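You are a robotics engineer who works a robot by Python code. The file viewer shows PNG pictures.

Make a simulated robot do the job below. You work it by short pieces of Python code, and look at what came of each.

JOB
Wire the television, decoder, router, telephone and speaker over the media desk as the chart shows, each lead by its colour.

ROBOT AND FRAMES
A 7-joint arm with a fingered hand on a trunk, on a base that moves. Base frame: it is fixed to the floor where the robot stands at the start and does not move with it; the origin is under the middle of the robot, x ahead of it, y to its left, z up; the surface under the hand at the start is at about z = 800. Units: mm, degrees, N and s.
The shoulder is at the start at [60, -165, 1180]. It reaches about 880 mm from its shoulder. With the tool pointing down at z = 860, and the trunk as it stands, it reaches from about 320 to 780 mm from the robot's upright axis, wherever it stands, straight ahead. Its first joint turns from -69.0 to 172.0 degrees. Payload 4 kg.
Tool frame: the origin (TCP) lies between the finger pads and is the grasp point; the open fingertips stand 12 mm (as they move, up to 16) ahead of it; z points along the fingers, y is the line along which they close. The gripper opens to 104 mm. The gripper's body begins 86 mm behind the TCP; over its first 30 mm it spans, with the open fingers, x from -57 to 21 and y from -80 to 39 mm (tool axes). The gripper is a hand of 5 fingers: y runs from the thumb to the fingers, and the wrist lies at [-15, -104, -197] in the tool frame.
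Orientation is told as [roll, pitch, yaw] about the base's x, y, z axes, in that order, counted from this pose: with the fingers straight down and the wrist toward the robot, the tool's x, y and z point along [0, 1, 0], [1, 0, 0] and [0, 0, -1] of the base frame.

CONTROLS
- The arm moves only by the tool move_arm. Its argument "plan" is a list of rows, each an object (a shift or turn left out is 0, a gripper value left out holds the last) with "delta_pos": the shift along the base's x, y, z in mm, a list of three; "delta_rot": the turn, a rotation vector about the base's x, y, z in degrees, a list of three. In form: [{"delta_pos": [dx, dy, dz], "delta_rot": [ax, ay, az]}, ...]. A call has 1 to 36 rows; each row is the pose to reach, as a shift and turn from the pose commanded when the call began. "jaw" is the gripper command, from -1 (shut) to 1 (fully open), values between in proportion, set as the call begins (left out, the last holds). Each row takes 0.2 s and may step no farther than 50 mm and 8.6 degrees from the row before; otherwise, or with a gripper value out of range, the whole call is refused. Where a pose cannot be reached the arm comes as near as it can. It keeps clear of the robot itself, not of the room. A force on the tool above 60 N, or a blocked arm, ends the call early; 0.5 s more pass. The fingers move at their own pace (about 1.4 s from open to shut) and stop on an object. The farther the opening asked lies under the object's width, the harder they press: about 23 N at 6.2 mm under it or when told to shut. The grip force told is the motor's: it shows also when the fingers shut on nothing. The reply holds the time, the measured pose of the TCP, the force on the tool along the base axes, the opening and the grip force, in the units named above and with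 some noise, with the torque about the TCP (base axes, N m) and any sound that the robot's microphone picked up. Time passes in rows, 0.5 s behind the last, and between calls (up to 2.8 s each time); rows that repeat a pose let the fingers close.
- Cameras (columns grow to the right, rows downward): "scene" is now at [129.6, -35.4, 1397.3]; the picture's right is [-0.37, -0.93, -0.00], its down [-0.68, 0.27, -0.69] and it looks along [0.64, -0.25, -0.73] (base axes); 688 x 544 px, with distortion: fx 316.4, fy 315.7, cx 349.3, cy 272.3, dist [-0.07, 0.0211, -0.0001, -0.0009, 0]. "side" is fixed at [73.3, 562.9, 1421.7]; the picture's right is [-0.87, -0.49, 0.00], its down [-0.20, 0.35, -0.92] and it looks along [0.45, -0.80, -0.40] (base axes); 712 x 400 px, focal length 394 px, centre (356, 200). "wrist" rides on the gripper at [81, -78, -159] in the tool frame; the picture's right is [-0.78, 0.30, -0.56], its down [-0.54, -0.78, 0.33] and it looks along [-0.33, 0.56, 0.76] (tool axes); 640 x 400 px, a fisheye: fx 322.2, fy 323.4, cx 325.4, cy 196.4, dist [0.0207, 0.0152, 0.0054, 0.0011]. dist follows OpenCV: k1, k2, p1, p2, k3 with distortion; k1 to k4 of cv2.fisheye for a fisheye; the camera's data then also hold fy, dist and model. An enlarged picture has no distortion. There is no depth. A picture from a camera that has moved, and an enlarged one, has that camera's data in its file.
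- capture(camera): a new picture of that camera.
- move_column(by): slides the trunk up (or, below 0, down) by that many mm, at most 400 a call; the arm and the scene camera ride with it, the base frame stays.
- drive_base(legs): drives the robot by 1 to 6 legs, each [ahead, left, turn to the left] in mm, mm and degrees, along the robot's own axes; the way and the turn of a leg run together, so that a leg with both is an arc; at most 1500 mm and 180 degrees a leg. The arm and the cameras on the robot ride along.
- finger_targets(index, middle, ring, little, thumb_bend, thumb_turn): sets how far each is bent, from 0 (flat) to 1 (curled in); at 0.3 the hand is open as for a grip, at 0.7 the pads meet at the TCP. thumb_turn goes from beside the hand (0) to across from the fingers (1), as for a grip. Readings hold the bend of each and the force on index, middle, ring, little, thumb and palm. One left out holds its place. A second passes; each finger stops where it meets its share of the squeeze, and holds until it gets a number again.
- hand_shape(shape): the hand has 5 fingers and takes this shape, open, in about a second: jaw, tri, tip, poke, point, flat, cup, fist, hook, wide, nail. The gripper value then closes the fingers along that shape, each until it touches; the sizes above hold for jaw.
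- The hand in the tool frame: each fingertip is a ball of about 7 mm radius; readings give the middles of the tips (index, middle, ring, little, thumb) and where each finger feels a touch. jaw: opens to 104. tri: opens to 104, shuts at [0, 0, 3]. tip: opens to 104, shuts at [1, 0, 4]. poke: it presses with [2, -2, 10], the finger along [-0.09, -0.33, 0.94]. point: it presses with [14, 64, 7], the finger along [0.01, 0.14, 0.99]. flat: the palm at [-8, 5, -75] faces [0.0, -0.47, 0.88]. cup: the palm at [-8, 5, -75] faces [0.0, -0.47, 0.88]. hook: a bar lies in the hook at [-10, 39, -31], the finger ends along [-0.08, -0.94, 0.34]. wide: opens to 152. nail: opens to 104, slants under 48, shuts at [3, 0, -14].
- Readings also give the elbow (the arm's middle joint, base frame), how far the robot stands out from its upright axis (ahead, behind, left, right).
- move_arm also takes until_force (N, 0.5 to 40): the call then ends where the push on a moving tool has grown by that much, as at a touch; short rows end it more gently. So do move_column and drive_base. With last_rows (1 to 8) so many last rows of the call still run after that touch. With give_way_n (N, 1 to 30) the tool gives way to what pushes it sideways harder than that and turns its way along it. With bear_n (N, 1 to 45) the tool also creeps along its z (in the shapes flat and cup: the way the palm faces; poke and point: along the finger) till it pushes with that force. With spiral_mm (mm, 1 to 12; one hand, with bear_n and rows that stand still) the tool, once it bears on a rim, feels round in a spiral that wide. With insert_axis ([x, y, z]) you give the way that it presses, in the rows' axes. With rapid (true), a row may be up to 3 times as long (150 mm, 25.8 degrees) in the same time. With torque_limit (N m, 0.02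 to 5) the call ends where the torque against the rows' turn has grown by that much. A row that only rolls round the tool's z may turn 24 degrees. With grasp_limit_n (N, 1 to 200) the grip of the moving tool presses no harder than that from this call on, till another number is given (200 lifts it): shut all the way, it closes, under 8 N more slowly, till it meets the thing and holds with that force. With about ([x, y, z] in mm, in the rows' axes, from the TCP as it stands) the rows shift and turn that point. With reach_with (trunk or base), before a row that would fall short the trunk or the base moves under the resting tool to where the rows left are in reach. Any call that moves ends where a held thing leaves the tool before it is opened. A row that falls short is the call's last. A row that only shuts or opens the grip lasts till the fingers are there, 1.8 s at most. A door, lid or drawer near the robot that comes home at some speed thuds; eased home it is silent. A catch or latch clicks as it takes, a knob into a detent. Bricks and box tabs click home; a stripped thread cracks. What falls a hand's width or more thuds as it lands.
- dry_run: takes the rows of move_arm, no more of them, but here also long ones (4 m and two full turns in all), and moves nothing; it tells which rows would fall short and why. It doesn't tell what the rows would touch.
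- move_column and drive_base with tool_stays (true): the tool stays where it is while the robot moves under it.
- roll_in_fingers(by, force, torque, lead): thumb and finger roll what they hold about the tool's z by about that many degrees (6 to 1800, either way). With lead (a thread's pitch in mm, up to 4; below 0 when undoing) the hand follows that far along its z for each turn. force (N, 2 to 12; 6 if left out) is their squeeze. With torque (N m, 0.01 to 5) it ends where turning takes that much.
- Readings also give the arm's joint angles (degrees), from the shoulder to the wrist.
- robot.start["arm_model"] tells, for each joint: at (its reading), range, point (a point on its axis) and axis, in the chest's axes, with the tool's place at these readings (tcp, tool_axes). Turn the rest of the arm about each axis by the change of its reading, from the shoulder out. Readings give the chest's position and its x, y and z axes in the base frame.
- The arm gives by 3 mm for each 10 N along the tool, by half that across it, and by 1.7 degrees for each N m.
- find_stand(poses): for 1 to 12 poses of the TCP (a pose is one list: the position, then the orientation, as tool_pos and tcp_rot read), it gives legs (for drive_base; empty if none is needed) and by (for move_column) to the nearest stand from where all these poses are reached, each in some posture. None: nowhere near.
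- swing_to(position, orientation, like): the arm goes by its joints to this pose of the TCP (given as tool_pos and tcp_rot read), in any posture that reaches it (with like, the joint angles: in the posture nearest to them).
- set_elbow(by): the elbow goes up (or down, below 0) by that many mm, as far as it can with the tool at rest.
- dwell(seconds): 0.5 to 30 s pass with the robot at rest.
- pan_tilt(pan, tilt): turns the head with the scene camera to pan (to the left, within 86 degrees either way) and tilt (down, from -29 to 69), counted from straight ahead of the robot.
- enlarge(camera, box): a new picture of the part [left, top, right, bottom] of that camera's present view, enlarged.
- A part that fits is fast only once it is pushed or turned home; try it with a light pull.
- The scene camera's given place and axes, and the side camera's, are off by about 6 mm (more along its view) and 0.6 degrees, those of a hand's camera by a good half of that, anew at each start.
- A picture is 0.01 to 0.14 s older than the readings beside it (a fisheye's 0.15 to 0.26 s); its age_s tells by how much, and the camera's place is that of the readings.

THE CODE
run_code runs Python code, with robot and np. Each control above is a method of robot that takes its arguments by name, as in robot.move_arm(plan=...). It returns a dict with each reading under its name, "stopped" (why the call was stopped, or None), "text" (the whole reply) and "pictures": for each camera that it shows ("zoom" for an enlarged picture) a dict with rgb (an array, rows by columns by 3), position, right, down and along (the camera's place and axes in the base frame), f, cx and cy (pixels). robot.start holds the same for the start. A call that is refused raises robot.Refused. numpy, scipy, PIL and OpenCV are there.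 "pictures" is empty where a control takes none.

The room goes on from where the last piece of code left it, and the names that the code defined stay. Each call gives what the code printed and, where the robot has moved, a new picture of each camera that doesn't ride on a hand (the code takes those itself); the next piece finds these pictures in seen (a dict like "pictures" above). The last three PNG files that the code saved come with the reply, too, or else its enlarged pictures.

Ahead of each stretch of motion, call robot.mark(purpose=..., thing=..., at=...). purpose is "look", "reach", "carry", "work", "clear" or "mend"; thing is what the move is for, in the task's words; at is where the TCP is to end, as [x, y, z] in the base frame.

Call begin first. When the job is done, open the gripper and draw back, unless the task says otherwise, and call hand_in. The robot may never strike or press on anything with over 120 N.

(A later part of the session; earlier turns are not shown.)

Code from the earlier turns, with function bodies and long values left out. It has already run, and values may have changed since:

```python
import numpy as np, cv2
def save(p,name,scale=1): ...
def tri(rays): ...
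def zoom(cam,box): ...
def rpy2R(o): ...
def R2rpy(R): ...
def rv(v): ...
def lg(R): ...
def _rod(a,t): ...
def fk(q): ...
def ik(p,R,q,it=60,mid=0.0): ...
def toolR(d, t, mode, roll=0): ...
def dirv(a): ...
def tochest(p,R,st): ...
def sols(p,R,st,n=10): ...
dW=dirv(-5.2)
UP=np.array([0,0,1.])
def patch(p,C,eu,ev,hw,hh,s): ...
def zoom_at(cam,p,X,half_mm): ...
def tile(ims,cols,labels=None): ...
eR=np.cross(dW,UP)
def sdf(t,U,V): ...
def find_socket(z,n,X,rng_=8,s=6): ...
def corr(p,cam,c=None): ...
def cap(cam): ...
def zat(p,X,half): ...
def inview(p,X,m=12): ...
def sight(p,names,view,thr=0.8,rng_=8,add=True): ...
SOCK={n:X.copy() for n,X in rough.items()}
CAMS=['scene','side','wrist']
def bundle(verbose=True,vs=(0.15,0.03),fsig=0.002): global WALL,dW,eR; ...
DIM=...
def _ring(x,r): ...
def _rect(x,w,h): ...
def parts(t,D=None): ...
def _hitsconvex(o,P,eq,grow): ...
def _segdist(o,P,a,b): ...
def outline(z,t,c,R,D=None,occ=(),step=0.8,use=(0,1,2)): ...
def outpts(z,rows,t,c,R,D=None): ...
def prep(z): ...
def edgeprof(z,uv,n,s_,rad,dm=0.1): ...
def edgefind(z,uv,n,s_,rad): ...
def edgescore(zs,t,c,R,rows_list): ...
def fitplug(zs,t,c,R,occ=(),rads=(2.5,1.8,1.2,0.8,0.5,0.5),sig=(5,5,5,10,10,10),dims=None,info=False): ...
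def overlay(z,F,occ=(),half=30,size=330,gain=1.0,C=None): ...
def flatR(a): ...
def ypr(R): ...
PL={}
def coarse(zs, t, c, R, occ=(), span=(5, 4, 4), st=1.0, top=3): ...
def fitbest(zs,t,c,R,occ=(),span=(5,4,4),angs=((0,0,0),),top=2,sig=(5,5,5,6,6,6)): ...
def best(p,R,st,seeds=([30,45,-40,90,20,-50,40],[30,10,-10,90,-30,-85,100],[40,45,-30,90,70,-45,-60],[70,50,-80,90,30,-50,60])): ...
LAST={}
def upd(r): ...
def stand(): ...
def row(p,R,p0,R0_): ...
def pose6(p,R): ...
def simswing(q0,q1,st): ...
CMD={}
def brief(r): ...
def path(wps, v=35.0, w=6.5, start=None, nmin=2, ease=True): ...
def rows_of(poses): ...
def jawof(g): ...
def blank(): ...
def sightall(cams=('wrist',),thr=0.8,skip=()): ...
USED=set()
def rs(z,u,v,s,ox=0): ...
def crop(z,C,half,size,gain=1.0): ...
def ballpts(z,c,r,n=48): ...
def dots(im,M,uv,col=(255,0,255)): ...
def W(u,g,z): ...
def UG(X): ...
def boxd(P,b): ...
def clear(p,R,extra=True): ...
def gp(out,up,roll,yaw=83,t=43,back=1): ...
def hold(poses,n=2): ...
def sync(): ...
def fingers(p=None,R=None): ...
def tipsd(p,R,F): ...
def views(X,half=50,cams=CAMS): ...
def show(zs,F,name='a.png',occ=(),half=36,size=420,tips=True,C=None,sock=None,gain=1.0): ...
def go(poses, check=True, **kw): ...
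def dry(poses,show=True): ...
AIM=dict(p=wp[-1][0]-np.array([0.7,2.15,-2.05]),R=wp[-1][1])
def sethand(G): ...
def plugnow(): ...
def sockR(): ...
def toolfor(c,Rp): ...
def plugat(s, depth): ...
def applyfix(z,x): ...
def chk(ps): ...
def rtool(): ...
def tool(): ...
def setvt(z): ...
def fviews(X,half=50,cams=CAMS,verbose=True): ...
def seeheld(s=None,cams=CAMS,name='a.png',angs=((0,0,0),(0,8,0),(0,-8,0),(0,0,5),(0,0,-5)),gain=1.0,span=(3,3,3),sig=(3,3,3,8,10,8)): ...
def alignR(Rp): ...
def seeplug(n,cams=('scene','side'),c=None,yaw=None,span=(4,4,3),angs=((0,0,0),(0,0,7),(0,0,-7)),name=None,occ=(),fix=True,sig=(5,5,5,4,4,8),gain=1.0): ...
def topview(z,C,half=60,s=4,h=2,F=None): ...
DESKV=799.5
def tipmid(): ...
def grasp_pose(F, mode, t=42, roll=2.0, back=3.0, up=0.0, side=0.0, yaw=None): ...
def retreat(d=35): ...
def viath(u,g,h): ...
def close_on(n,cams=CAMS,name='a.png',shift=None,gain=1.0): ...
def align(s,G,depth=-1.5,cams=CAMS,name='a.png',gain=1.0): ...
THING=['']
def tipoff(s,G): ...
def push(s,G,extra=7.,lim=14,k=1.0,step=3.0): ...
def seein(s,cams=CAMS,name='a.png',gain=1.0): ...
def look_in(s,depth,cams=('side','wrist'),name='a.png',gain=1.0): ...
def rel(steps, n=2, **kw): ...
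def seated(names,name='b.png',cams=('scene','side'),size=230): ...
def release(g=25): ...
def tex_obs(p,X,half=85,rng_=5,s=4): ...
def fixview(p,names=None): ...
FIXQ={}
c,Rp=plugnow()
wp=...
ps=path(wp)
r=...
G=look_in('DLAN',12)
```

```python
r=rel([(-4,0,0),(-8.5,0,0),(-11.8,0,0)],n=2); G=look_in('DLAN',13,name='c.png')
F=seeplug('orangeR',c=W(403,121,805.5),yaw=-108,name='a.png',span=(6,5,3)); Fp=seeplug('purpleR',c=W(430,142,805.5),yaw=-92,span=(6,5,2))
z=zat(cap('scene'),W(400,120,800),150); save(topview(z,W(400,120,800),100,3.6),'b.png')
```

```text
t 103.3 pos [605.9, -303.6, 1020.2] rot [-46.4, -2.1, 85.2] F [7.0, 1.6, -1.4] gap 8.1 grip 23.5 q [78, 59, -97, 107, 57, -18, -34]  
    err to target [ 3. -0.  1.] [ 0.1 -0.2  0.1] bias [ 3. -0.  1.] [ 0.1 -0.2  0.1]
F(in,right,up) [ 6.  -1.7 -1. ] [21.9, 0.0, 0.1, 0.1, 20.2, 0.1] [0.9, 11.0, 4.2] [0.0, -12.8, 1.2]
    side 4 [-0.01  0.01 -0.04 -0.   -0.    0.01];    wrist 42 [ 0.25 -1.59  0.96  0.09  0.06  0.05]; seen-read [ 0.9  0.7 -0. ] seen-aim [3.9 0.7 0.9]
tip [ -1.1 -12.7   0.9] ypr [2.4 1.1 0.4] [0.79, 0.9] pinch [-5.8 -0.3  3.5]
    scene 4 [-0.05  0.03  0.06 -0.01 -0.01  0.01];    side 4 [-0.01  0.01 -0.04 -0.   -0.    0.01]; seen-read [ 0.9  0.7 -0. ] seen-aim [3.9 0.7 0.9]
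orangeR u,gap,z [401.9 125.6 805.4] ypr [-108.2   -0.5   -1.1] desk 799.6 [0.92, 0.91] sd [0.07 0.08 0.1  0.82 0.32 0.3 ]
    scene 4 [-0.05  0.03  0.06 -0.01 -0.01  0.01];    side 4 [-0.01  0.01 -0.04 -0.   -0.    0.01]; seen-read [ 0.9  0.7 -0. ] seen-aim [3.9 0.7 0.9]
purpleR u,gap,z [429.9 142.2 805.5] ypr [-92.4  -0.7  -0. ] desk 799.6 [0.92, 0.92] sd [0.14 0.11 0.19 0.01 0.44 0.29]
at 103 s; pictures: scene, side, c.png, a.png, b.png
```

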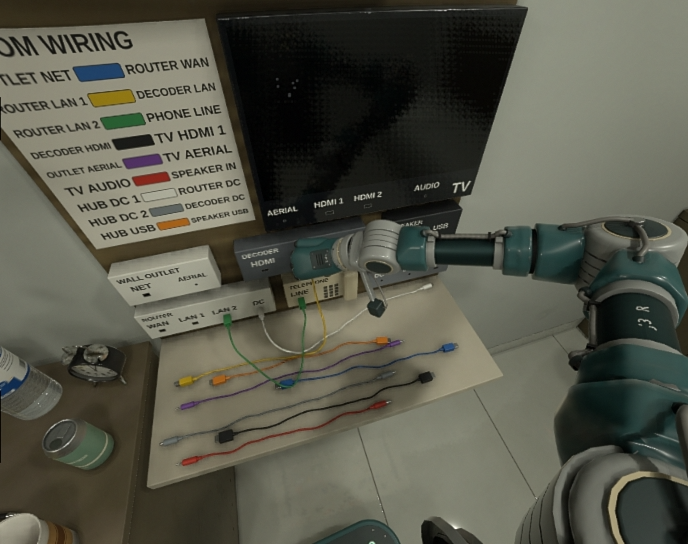

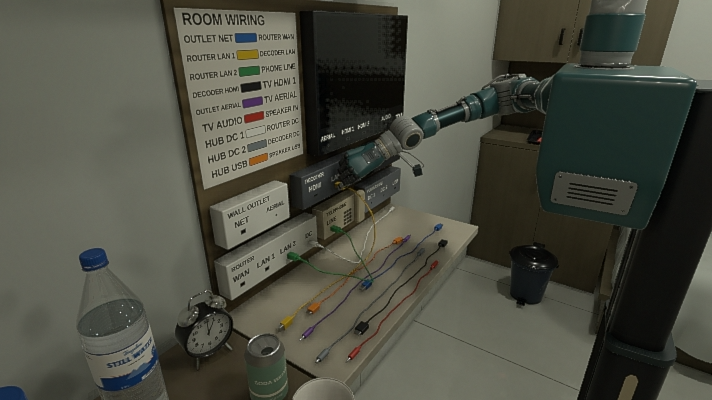

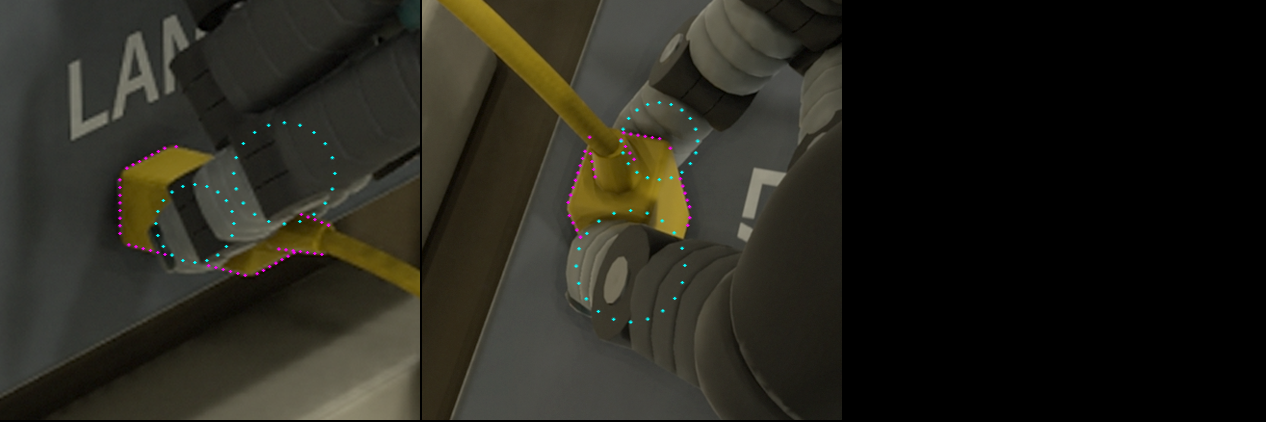

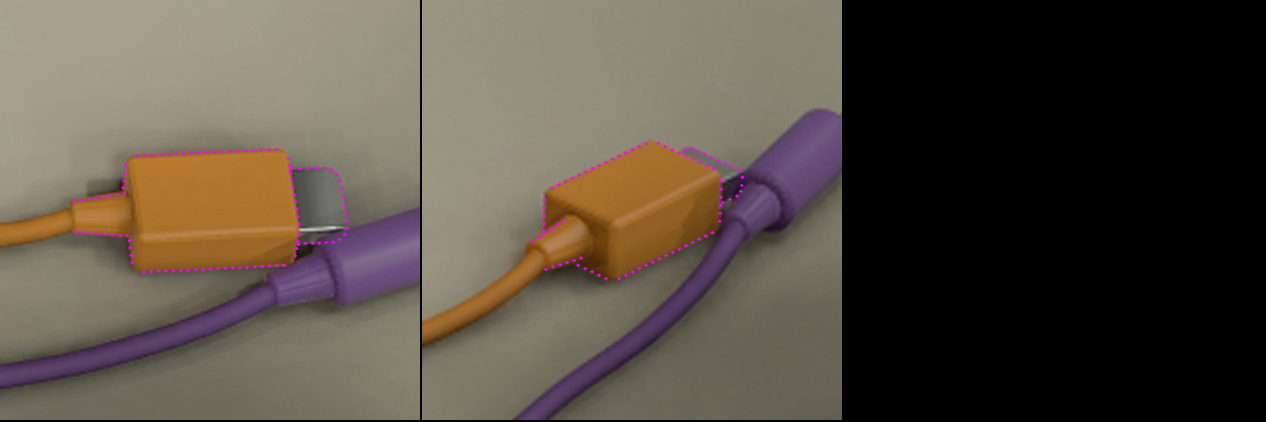

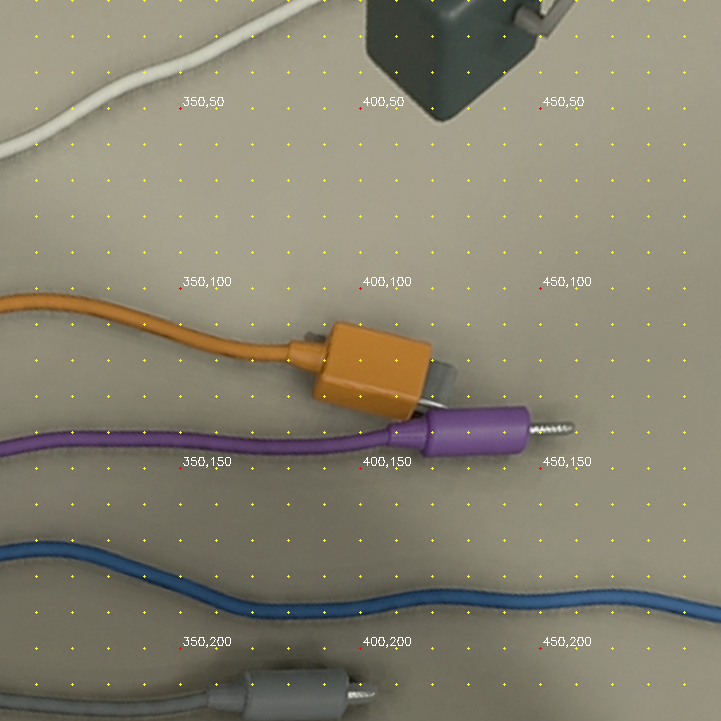

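```python
USED.add('DLAN'); THING[0]='orange lead, plug'
F=PL['orangeR']
robot.mark(purpose='clear',thing='yellow lead, right plug',at=retreat()[0].round().tolist())
release(25)
hv=grasp_pose(F,'B',t=41,up=14,back=7,yaw=-102,side=3.0)
robot.mark(purpose='reach',thing='orange lead, right plug',at=hv[0].round().tolist())
wp=[retreat(45),(W(380,110,1010),toolR(dirv(-35),44,'B')),(W(410,130,890),toolR(dirv(-85),41,'B')),(hv[0]+UP*18,hv[1]),hv]
ps=path(wp); chk(ps); go(hold(ps,2))
F=seeplug('orangeR',cams=CAMS,occ='f',name='a.png',span=(2,2,1)); p,R=tool(); print(tipsd(p,R,F),FIXQ); FT=np.array(LAST['fingertips']); print([(F['R'].T@(p+R@FT[k]-F['c'])).round(1) for k in (0,4)],UG(p+R@FT[4]))
save(zat(cap('side'),W(280,120,880),200),'b.png',1.2)
```

```text
t 106.2 pos [606.6, -304.1, 1019.4] rot [-46.2, -2.2, 85.1] F [0.4, 0.3, 0.0] gap 26.6 grip 0.0 q [78, 58, -98, 106, 58, -18, -35]  
    err to target [ 3.7 -0.5  0.2] [ 0.3 -0.  -0. ] bias [ 3.7 -0.5  0.2] [ 0.3 -0.  -0. ]
rows 19 min clearance (18.2, 'plugDLAN') desk 23.5
t 111.0 pos [499.5, -436.0, 825.0] rot [-40.7, 0.8, -11.8] F [0.4, 0.2, -0.2] gap 26.5 grip 0.2 q [43, 40, -81, 95, 4, -95, 61]  
    err to target [ 2.2  0.2 -0. ] [0.3 0.1 0.2] bias [ 2.2  0.2 -0. ] [0.3 0.1 0.2]
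    scene 6 [-0.03  0.02  0.01 -0.01 -0.01 -0.  ];    side 6 [-0.02  0.   -0.    0.    0.   -0.  ];    wrist 5 [ 0.55  0.48 -1.61 -0.02  0.04  0.03]; seen-read [-0.7  0.1  1.4] seen-aim [1.5 0.3 1.4]
orangeR u,gap,z [402.9 125.7 805.3] ypr [-115.3    2.3   -2.6] desk 799.4 [0.16, 0.54, 0.25] sd [0.17 0.18 0.18 1.3  0.65 0.56]
[13.0, 16.9, 6.4, 15.7] {'side': 0.18, 'sidesd': [0.08, 0.05, 0.19], 'wrist': 0.19, 'wristsd': [0.32, 0.28, 0.71], 'scene': 0.1, 'scenesd': [0.08, 0.05, 0.18]}
[array([-13.2,  22.6,  19.4]), array([ -4.5, -17.3,  18.1])] [392.25636335 139.35486492 823.95608743]
at 111 s; pictures: scene, side, a.png, b.png
```

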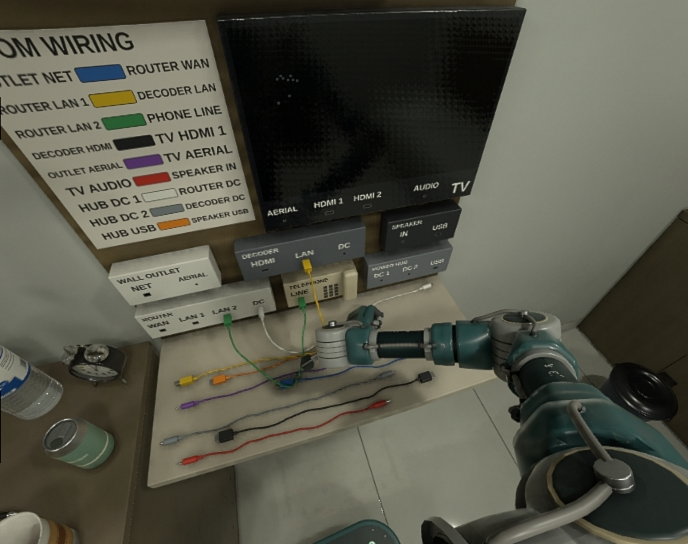

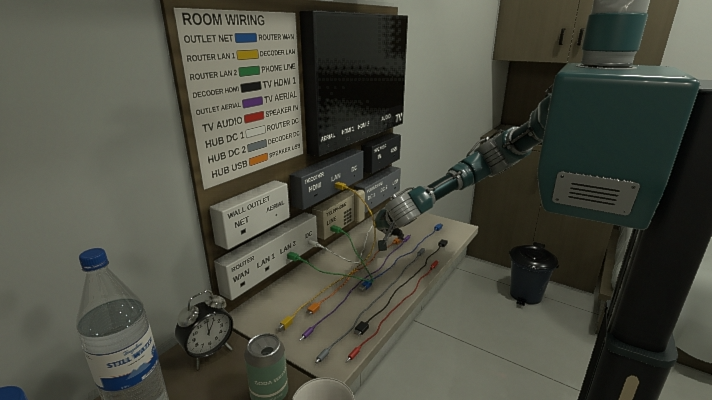

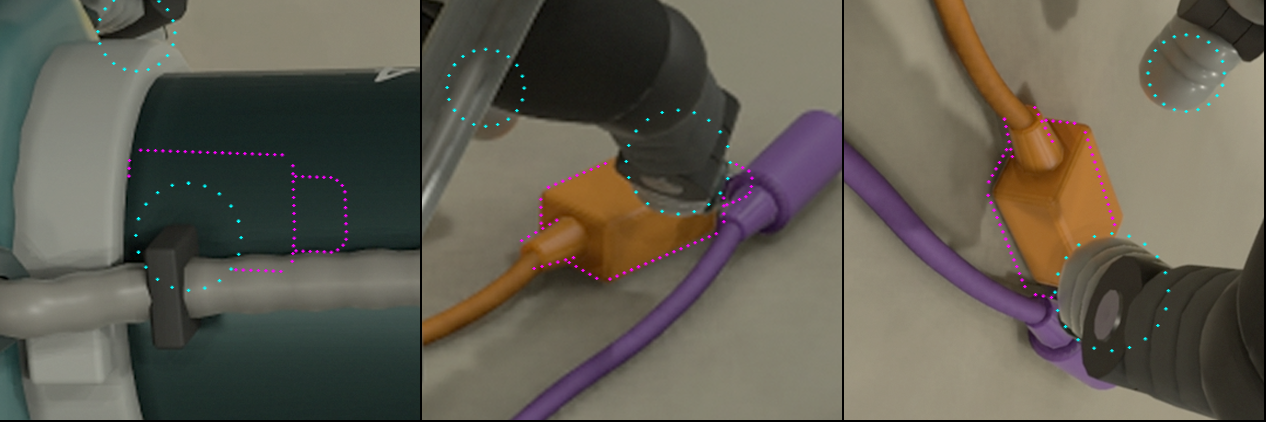

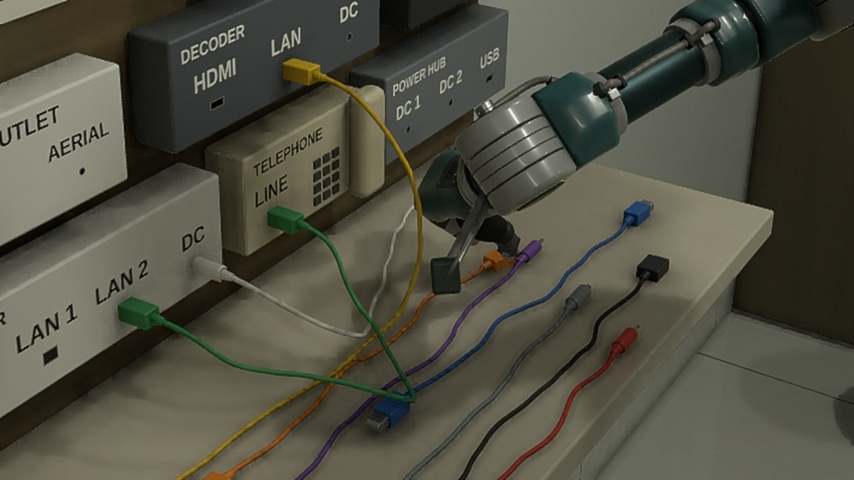

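```python
src=open('lib13.py').read().replace("    return [(p+R@np.array(a,float),p+R@np.array(b,float),r) for a,b,r in caps]",
"""    caps+=[([20,-85,-165],[80,-82,-165],8)]
    o=[(p+R@np.array(a,float),p+R@np.array(b,float),r) for a,b,r in caps]
    w=p+R@np.array([-15,-104,-197.]); e=np.array(LAST['elbow'],float); o+=[(w,w+(e-w)*0.12,54),(w,e,43),(e,e+(w-e)*0.3,62)]
    return o""")
open('lib13.py','w').write(src); exec(src)
F=seeplug('orangeR',cams=CAMS,occ='f',c=W(401.9,125.6,805.4),yaw=-108.2,span=(1,1,1),angs=((0,0,0),))
p,R=sync(); th=p+R@np.array(LAST['fingertips'][4]); print(UG(th))
ps=[viath(392.3,140,19),viath(392.4,139.8,14.5),viath(392.6,138.8,12),viath(393,137,10.6),viath(393.3,136.2,9.2)]
go(hold(ps,1),until_force=4); print(LAST['finger forces'],LAST.get('touch'))
F=seeplug('orangeR',cams=CAMS,occ='f',name='a.png',c=F['c']+dW*3,span=(3,3,1)); p,R=tool(); print(tipsd(p,R,F),UG(p+R@np.array(LAST['fingertips'][4])))
```

```text
scene 6 [-0.03  0.02  0.01 -0.01 -0.01 -0.  ];    side 6 [-0.02  0.   -0.    0.    0.   -0.  ];    wrist 1 [ 1.05  0.56 -0.94 -0.02  0.05  0.01]; seen-read [-0.4 -0.7  1.7] seen-aim [ 1.8 -0.5  1.7]
orangeR u,gap,z [401.9 125.5 805.5] ypr [-108.5    0.3   -2.2] desk 799.7 [0.84] sd [3.07 2.62 2.26 1.24 0.81 0.95]
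[392.98939209 138.96284342 824.23409757]
t 112.8 pos [499.3, -435.6, 812.2] rot [-41.0, 0.7, -11.8] F [-1.1, -0.3, 3.2] gap 25.4 grip 0.0 q [43, 39, -82, 92, 4, -94, 62] STOP stopped in row 6: the force on the tool changed by as much as was asked; the commanded pose now lies on the row's line, as far along as the tool got
    err to target [-2.5  1.6  1. ] [-0.1  0.1 -0.1] bias [0. 0. 0.] [0. 0. 0.]
[0.1, 0.0, 0.0, 0.0, 0.0, 0.1] [[0.3, 6.9, 3.7], None, None, None, [1.2, -9.4, 2.3]]
    scene 6 [ 0.    0.01  0.06 -0.   -0.01 -0.  ];    side 6 [-0.02  0.   -0.    0.    0.   -0.  ];    wrist 1 [ 1.46 -0.71 -1.39  0.02  0.08 -0.02]; seen-read [ 2.3 -0.1  0.8] seen-aim [ 2.3 -0.1  0.8]
orangeR u,gap,z [401.1 124.3 806.4] ypr [-104.9   -0.7   -0.8] desk 800.5 [0.87] sd [3.21 2.9  2.32 2.64 0.85 0.7 ]
[11.0, 3.8, -3.5, 3.4] [392.78610914 136.55989604 811.68632146]
at 113 s; pictures: scene, side, a.png
```

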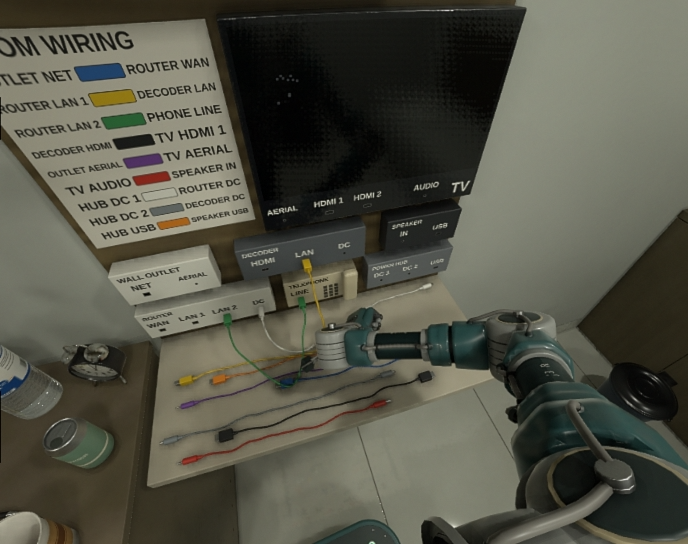

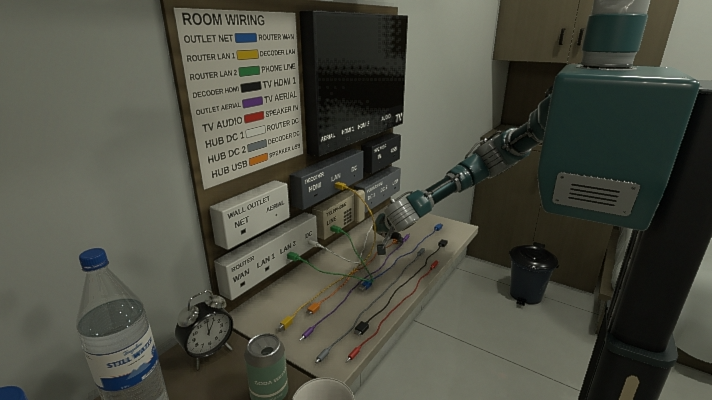

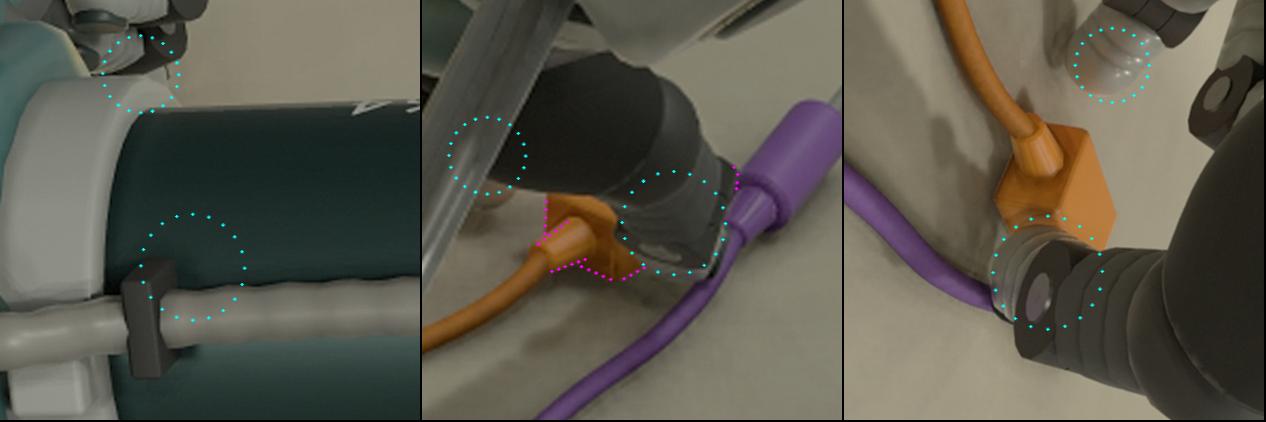

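```python
src=open('lib7.py').read().replace("    return out\ndef outline","    return out if _pd(o,a,b)>16 else np.full(len(P),1e9)\ndef _pd(o,a,b):\n    t=np.clip((o-a)@(b-a)/((b-a)@(b-a)),0,1); return np.linalg.norm(a+t*(b-a)-o)\ndef outline")
open('lib7.py','w').write(src); exec(src); exec(open('lib8.py').read())
r=robot.dwell(seconds=0.5); brief(r); print(LAST['mean force'],LAST['finger forces'],r.get('touch'),LAST['fingertips'][0],LAST['fingertips'][4])
F=seeplug('orangeR',cams=CAMS,occ='f',name='a.png',span=(3,3,1)); p,R=tool(); print(FIXQ,tipsd(p,R,F),UG(p+R@np.array(LAST['fingertips'][4])),UG(p+R@np.array(LAST['fingertips'][0])))
```

```text
t 113.4 pos [499.1, -435.5, 812.5] rot [-41.0, 0.8, -11.8] F [-1.0, 0.6, 3.0] gap 23.9 grip 0.0 q [43, 39, -82, 92, 4, -94, 62]  
[-1.49, 0.21, 2.91] [0.0, 0.0, 0.0, 0.0, 0.1, 0.1] None [-0.6, 18.8, 4.1] [-1.3, -20.8, 3.6]
    scene 6 [ 0.    0.01  0.04 -0.01 -0.01  0.  ];    side 6 [-0.02  0.   -0.    0.    0.   -0.  ];    wrist 7 [ 1.93 -0.3  -1.51  0.    0.06 -0.05]; seen-read [ 1.9 -0.3  1.3] seen-aim [ 1.7 -0.2  1.6]
orangeR u,gap,z [404.7 122.7 805.8] ypr [-1.063e+02 -1.000e-01 -7.000e-01] desk 800.0 [0.28, 0.94] sd [0.74 0.5  0.37 1.2  0.58 0.67]
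{'side': 0.19, 'sidesd': [0.08, 0.05, 0.19], 'wrist': 0.24, 'wristsd': [0.29, 0.26, 0.67], 'scene': 0.13, 'scenesd': [0.08, 0.05, 0.18]} [7.8, 4.6, -0.5, 3.9] [393.62425647 137.2852538  812.17137899] [398.23757484  97.97204939 810.77859232]
at 113 s; pictures: scene, side, a.png
```

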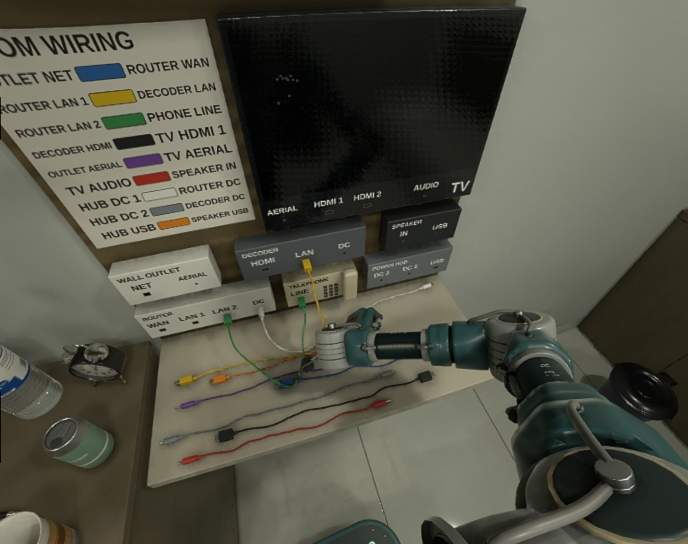

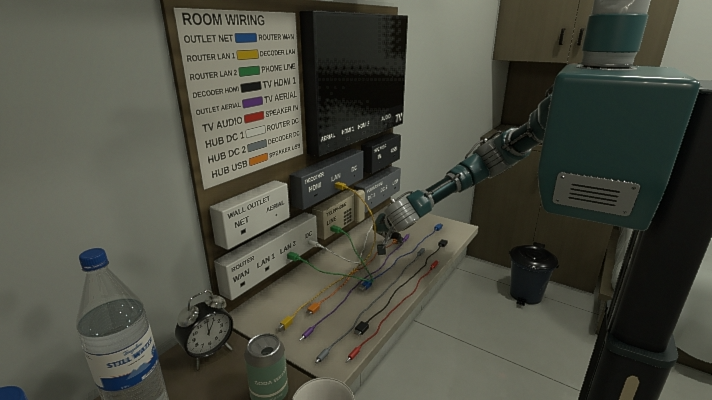

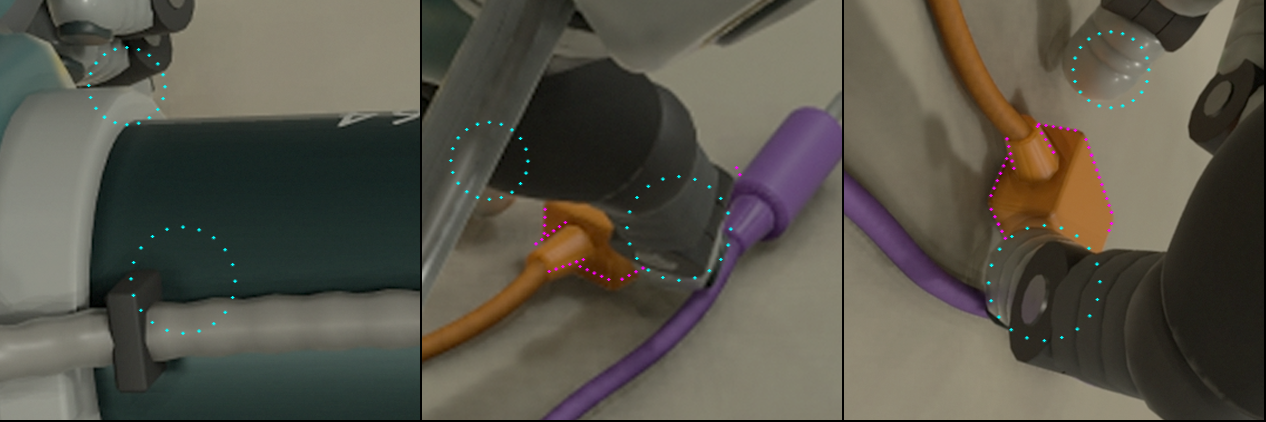

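```python
n=R[:,1].copy(); n[2]=0
CMD.update(AIM); p,R=AIM['p'].copy(),AIM['R'].copy(); f=F['R'][:,0]
ps=[(p+UP*1.6+n*0.5,R),(p+UP*1.5+n*3.5+f*1,R),(p+UP*0.5+n*6+f*2,R),(p-UP*1.8+n*6.3+f*2,R)]
go(hold(ps,2),until_force=6); print(LAST['mean force'],LAST['finger forces'])
F=seeplug('orangeR',cams=CAMS,occ='f',name='a.png',c=F['c']+n*6,span=(3,3,1)); p,R=tool(); FT=np.array(LAST['fingertips']); print(tipsd(p,R,F),[(F['R'].T@(p+R@FT[k]-F['c'])).round(1) for k in (0,4)],UG(p+R@FT[4]))
```

```text
t 114.9 pos [507.6, -436.9, 812.9] rot [-40.7, 0.9, -11.9] F [-1.9, 3.0, 6.5] gap 25.0 grip 0.0 q [44, 39, -82, 91, 4, -93, 62]  
    err to target [2.7 1.9 2.5] [ 0.3  0.1 -0.1] bias [2.7 1.9 2.5] [ 0.3  0.1 -0.1]
[-1.36, 2.27, 6.36] [0.0, 0.1, 0.1, 0.0, 0.0, 0.0]
    scene 6 [-0.    0.03  0.04 -0.01 -0.01 -0.  ];    side 6 [-0.02  0.   -0.    0.    0.   -0.  ];    wrist 6 [ 0.56  0.03 -0.94  0.    0.02 -0.01]; seen-read [-0.4  0.2  0.5] seen-aim [2.3 2.1 3. ]
orangeR u,gap,z [404.8 116.7 806. ] ypr [-101.3   -0.    -0.9] desk 800.2 [0.5, 0.92] sd [0.74 0.39 0.34 1.24 0.62 0.75]
[9.0, 4.2, -0.4, 3.9] [array([-9.1, 24. ,  4.7]), array([-10.8, -16.7,   5.9])] [392.22473703 131.9141967  812.21762718]
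at 115 s; pictures: scene, side, a.png
```

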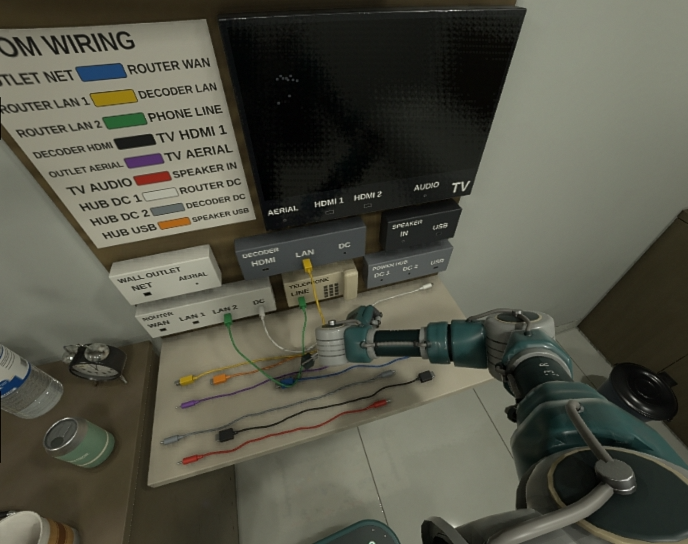

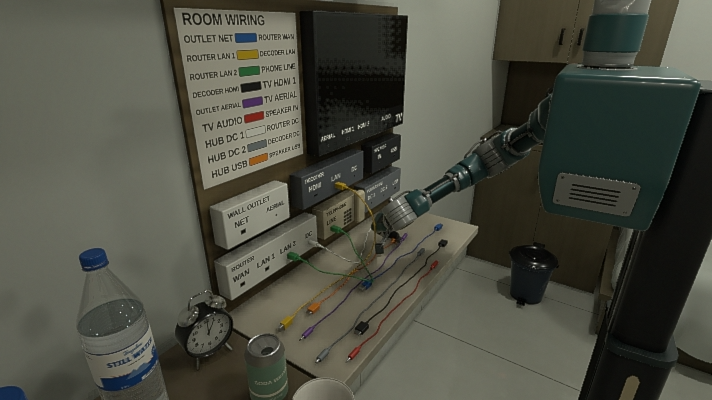

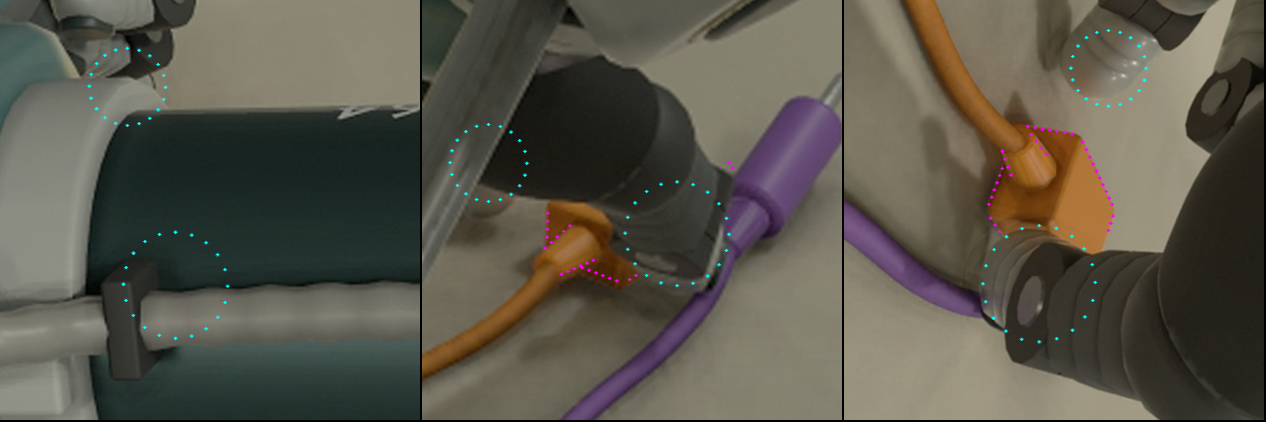

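```python
robot.mark(purpose='mend',thing='purple cord under the thumb, beside the orange plug',at=(AIM['p']).round().tolist())
CMD.update(AIM); p,R=AIM['p'].copy(),AIM['R'].copy(); f=F['R'][:,0]
ps=[(p+UP*1.3-n*3,R),(p+UP*1.5-n*7,R),(p+UP*1.5-n*9.5,R),(p+UP*7-n*9.5,R),(p+UP*8-n*5+f*2,R),(p+UP*7-n*1.0+f*4,R),(p+UP*3-n*0.3+f*4,R),(p+UP*0-n*0.3+f*4,R)]
go(hold(ps,2)); print(LAST['mean force'],LAST['finger forces'])
F=seeplug('orangeR',cams=CAMS,occ='f',name='a.png',span=(4,4,1)); p,R=tool(); FT=np.array(LAST['fingertips']); print(tipsd(p,R,F),[(F['R'].T@(p+R@FT[k]-F['c'])).round(1) for k in (0,4)],UG(p+R@FT[4]))
```

```text
t 117.4 pos [504.5, -442.1, 811.5] rot [-40.8, 0.7, -11.8] F [-0.1, -0.6, 4.9] gap 25.2 grip 0.1 q [43, 39, -82, 92, 4, -92, 62]  
    err to target [0.7 0.6 1.1] [ 0.2 -0.  -0. ] bias [0.7 0.6 1.1] [ 0.2 -0.  -0. ]
[-0.41, 0.04, 4.66] [4.5, 0.1, 0.0, 0.2, 0.4, 0.0]
    scene 6 [-0.03  0.03  0.01 -0.01 -0.01 -0.  ];    side 6 [-0.02  0.   -0.    0.    0.   -0.  ];    wrist 7 [ 1.89  0.17  0.8   0.01 -0.04 -0.05]; seen-read [ 1.8 -0.3  0.7] seen-aim [2.5 0.3 1.8]
orangeR u,gap,z [399.2 117.6 808.2] ypr [-99.3  -1.6  -1.5] desk 802.4 [0.57, 0.85] sd [0.93 0.49 0.43 1.31 0.61 0.72]
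[10.8, 3.1, -4.4, 1.4] [array([ 3.1, 25.8,  1.9]), array([  0.7, -12.7,   1.2])] [398.89989572 130.28081159 809.73743598]
at 117 s; pictures: scene, side, a.png
```

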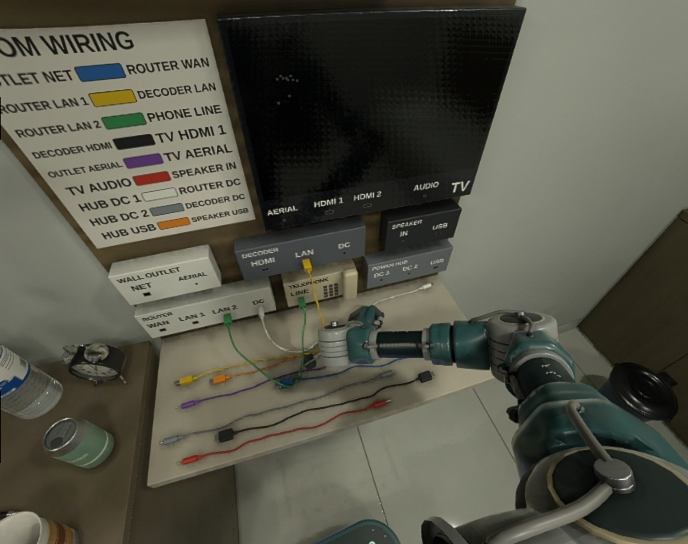

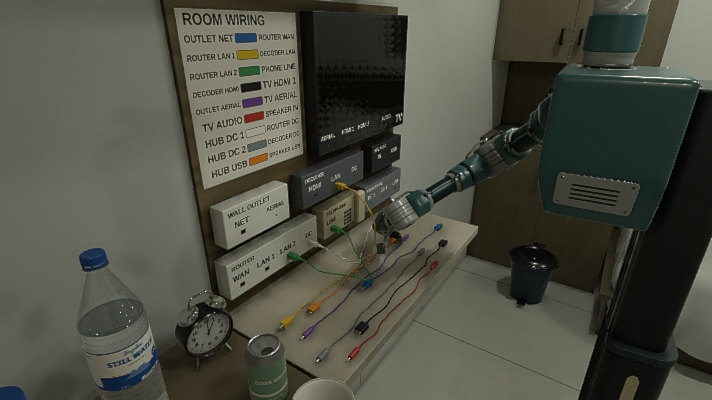

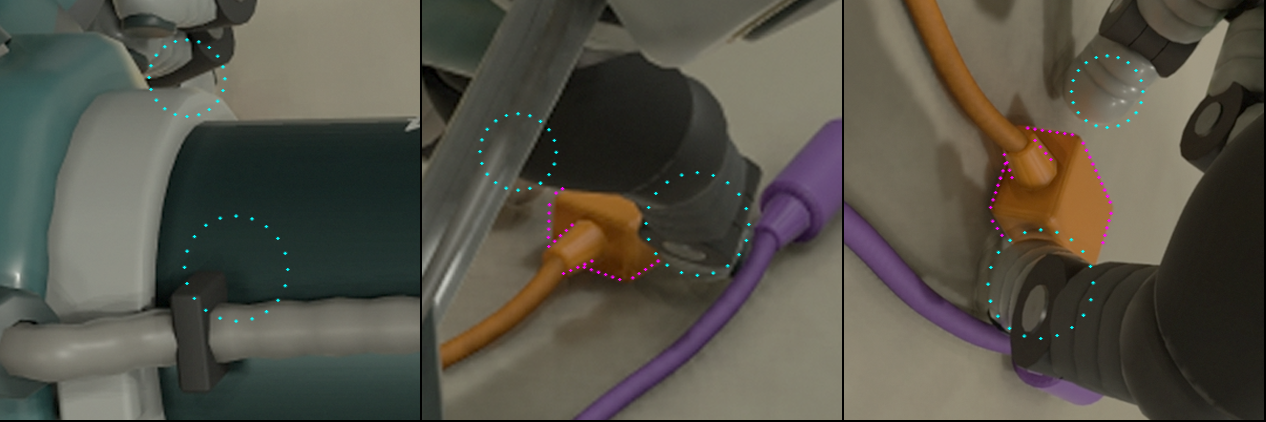

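```python
lib23=r'''
def seeflat(n,cams=CAMS,c=None,yaw=None,span=(4,4,0),angs=((0,0,0),(0,0,7),(0,0,-7)),name='a.png',occ='f',gain=1.0):
    F=PL[n]; c=np.array(F['c'] if c is None else c,float); c[2]=DESKV+0.1+DIM[F['t']][2]/2
    F=seeplug(n,cams,c,ypr(F['R'])[0] if yaw is None else yaw,span,angs,name,occ,sig=(5,5,0.12,1,1,8),gain=gain)
    if occ=='f':
        p,R=tool(); FT=np.array(LAST['fingertips']); print('   tips in plug frame',[(F['R'].T@(p+R@FT[k]-F['c'])).round(1) for k in (0,4)],'clear',clear(p,R))
    return F
def close_on(n,cams=CAMS,name='a.png',up=0.,gain=1.0,**kw):
    CMD.update(AIM); go([(AIM['p']+UP*up,AIM['R'])]*3,jaw=-1,check=False,**kw); FT=np.array(LAST['fingertips']); print(LAST['finger forces'],FT[0],FT[4])
    F=PL[n]; zs=fviews(F['c'],50,cams); p,R=tool(); m=p+R@((FT[0]+FT[4])/2+[0,0.4,0]); c=F['c']+R[:,1]*((m-F['c'])@R[:,1]); c[2]=DESKV+0.2+DIM[F['t']][2]/2; occ=fingers()
    G=fitbest(zs,F['t'],c,F['R'],occ,span=(3,2,0),angs=((0,0,0),(0,0,6),(0,0,-6)),top=3,sig=(3,1.5,0.3,3,3,6)); sethand(G)
    print('held',UG(G['c']).round(1),ypr(G['R']).round(1),G['q'],'pinch in plug frame',(G['R'].T@(m-G['c'])).round(1))
    show(zs,G,name,occ,gain=gain); return G
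'''
open('lib23.py','w').write(lib23); exec(lib23)
F=seeflat('orangeR',c=W(404,115,805),name=None)
robot.mark(purpose='carry',thing='orange lead, right plug',at=(SOCK['HUSB']-17*dW).round().tolist())
G=close_on('orangeR',up=1.0)
```

```text
scene 6 [-0.03  0.03  0.01 -0.01 -0.01 -0.  ];    side 6 [-0.02  0.   -0.    0.    0.   -0.  ];    wrist 7 [ 1.89  0.17  0.8   0.01 -0.04 -0.05]; seen-read [ 1.8 -0.3  0.7] seen-aim [2.5 0.3 1.8]
orangeR u,gap,z [406.2 115.  805.5] ypr [-100.3    0.    -0.2] desk 799.6 [0.44, 0.9] sd [0.32 0.17 0.12 0.77 0.42 0.67]
   tips in plug frame [array([-4.1, 22.7,  3.9]), array([ -5.8, -15.9,   4.2])] clear (39.0, 'handset', 10.8)
t 118.5 pos [506.3, -442.7, 811.4] rot [-40.8, 0.7, -11.7] F [0.3, 0.2, 2.8] gap 9.5 grip 22.7 q [43, 39, -82, 92, 4, -92, 62]  
    err to target [ 2.5 -0.   0. ] [ 0.2 -0.   0.1] bias [ 2.5 -0.   0. ] [ 0.2 -0.   0.1]
[22.0, 0.1, 0.0, 0.0, 19.3, 0.1] [ 1.3 12.1  4.1] [ -0.1 -13.7   3.1]
    scene 6 [-0.03  0.02  0.04 -0.01 -0.01 -0.  ];    side 6 [-0.02 -0.   -0.    0.    0.   -0.  ];    wrist 7 [ 2.43  0.01  0.29  0.02 -0.01 -0.09]; seen-read [0.9 0.6 1.9] seen-aim [3.3 0.6 1.9]
held [406.7 110.  805.6] [-97.7   0.1  -0.9] [0.4, 0.91] pinch in plug frame [-6.3 -0.5  4.6]
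at 118 s; pictures: scene, side, a.png
```

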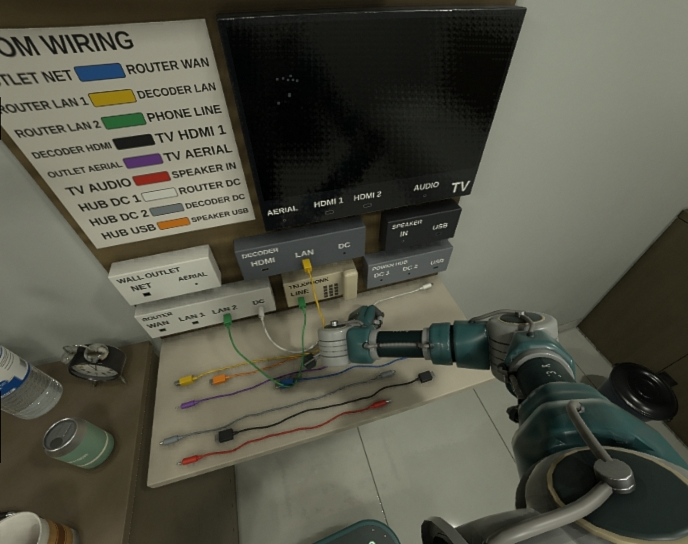

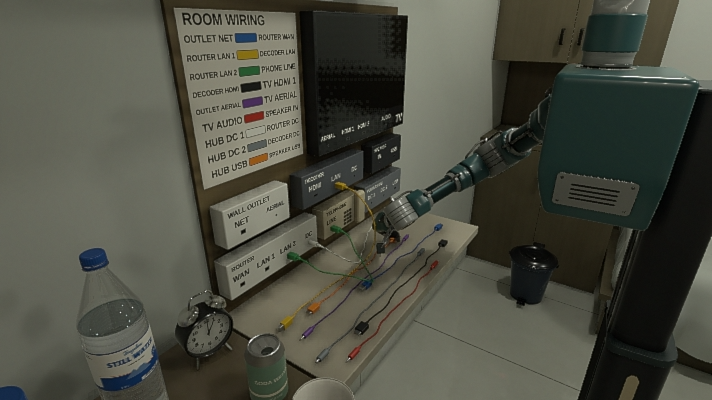

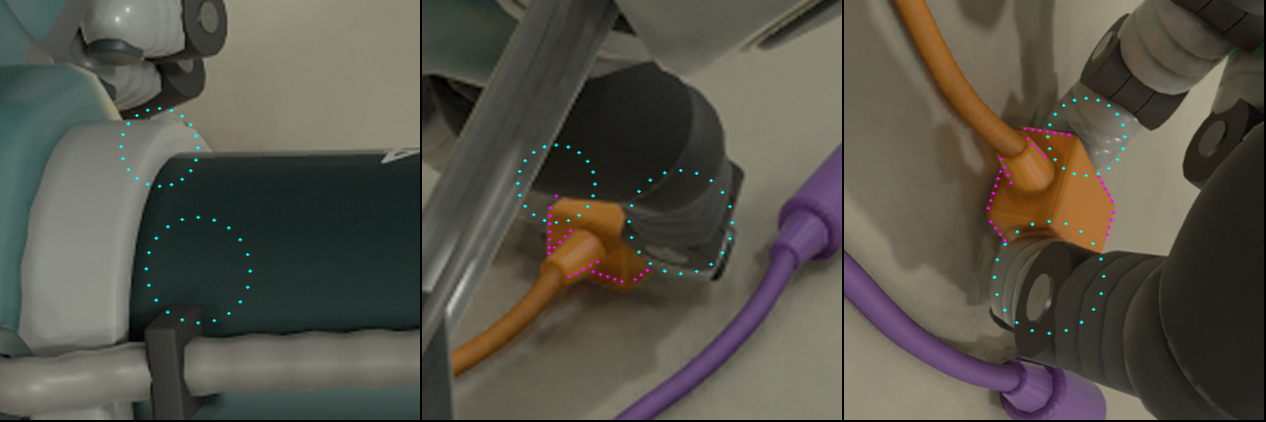

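```python
c,Rp=plugnow(); CMD.update(AIM)
wp=[toolfor(c+UP*18+eR*5,Rp),toolfor(W(520,112,865),flatR(-88)),toolfor(W(655,100,885),flatR(-60)),toolfor(W(625,62,889),flatR(-18)),toolfor(plugat('HUSB',-9),sockR())]
ps=path(wp,v=28); chk(ps); go(hold(ps,2)); print(LAST['finger forces'],LAST['fingertips'][0],LAST['fingertips'][4])
G=seeheld('HUSB'); print(FIXQ)
save(zat(cap('side'),W(300,100,850),260),'b.png',1.3)
```

```text
rows 21 min clearance (32.8, 'hub') desk 23.3
t 123.5 pos [560.5, -649.8, 896.4] rot [-40.5, -0.6, 81.0] F [0.4, 0.1, -0.6] gap 9.6 grip 10.6 q [28, 67, -43, 62, -44, 48, 40]  
    err to target [ 1.   0.4 -0.7] [ 0.2  0.2 -0.1] bias [ 1.   0.4 -0.7] [ 0.2  0.2 -0.1]
[10.5, 0.1, 0.0, 0.0, 10.6, 0.0] [2.2, 11.6, 5.1] [1.1, -14.5, 3.2]
    scene 5 [-0.03  0.01  0.02 -0.01 -0.   -0.01];    side 6 [ 0.01  0.   -0.01  0.   -0.    0.01];    wrist 36 [-0.09  0.08 -1.32  0.14  0.13  0.04]; seen-read [ 1.4  1.3 -0.1] seen-aim [ 2.4  1.7 -0.7]
plug [600.7  33.2 888.8] moved in hand [-3.5 -1.   0.2] [ 0.3  0.4 -2.5] q [0.81, 0.92] sd [0.11 0.1  0.07 0.75 0.26 0.55]
tip to socket (right, gap, up) [-0.03 10.31 -0.81] yaw,pitch,roll [-2.3 -0.6  0.6]
{'side': 0.12, 'sidesd': [0.05, 0.05, 0.19], 'wrist': 0.34, 'wristsd': [0.1, 0.09, 0.17], 'scene': 0.09, 'scenesd': [0.06, 0.06, 0.18]}
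at 123 s; pictures: scene, side, a.png, b.png
```

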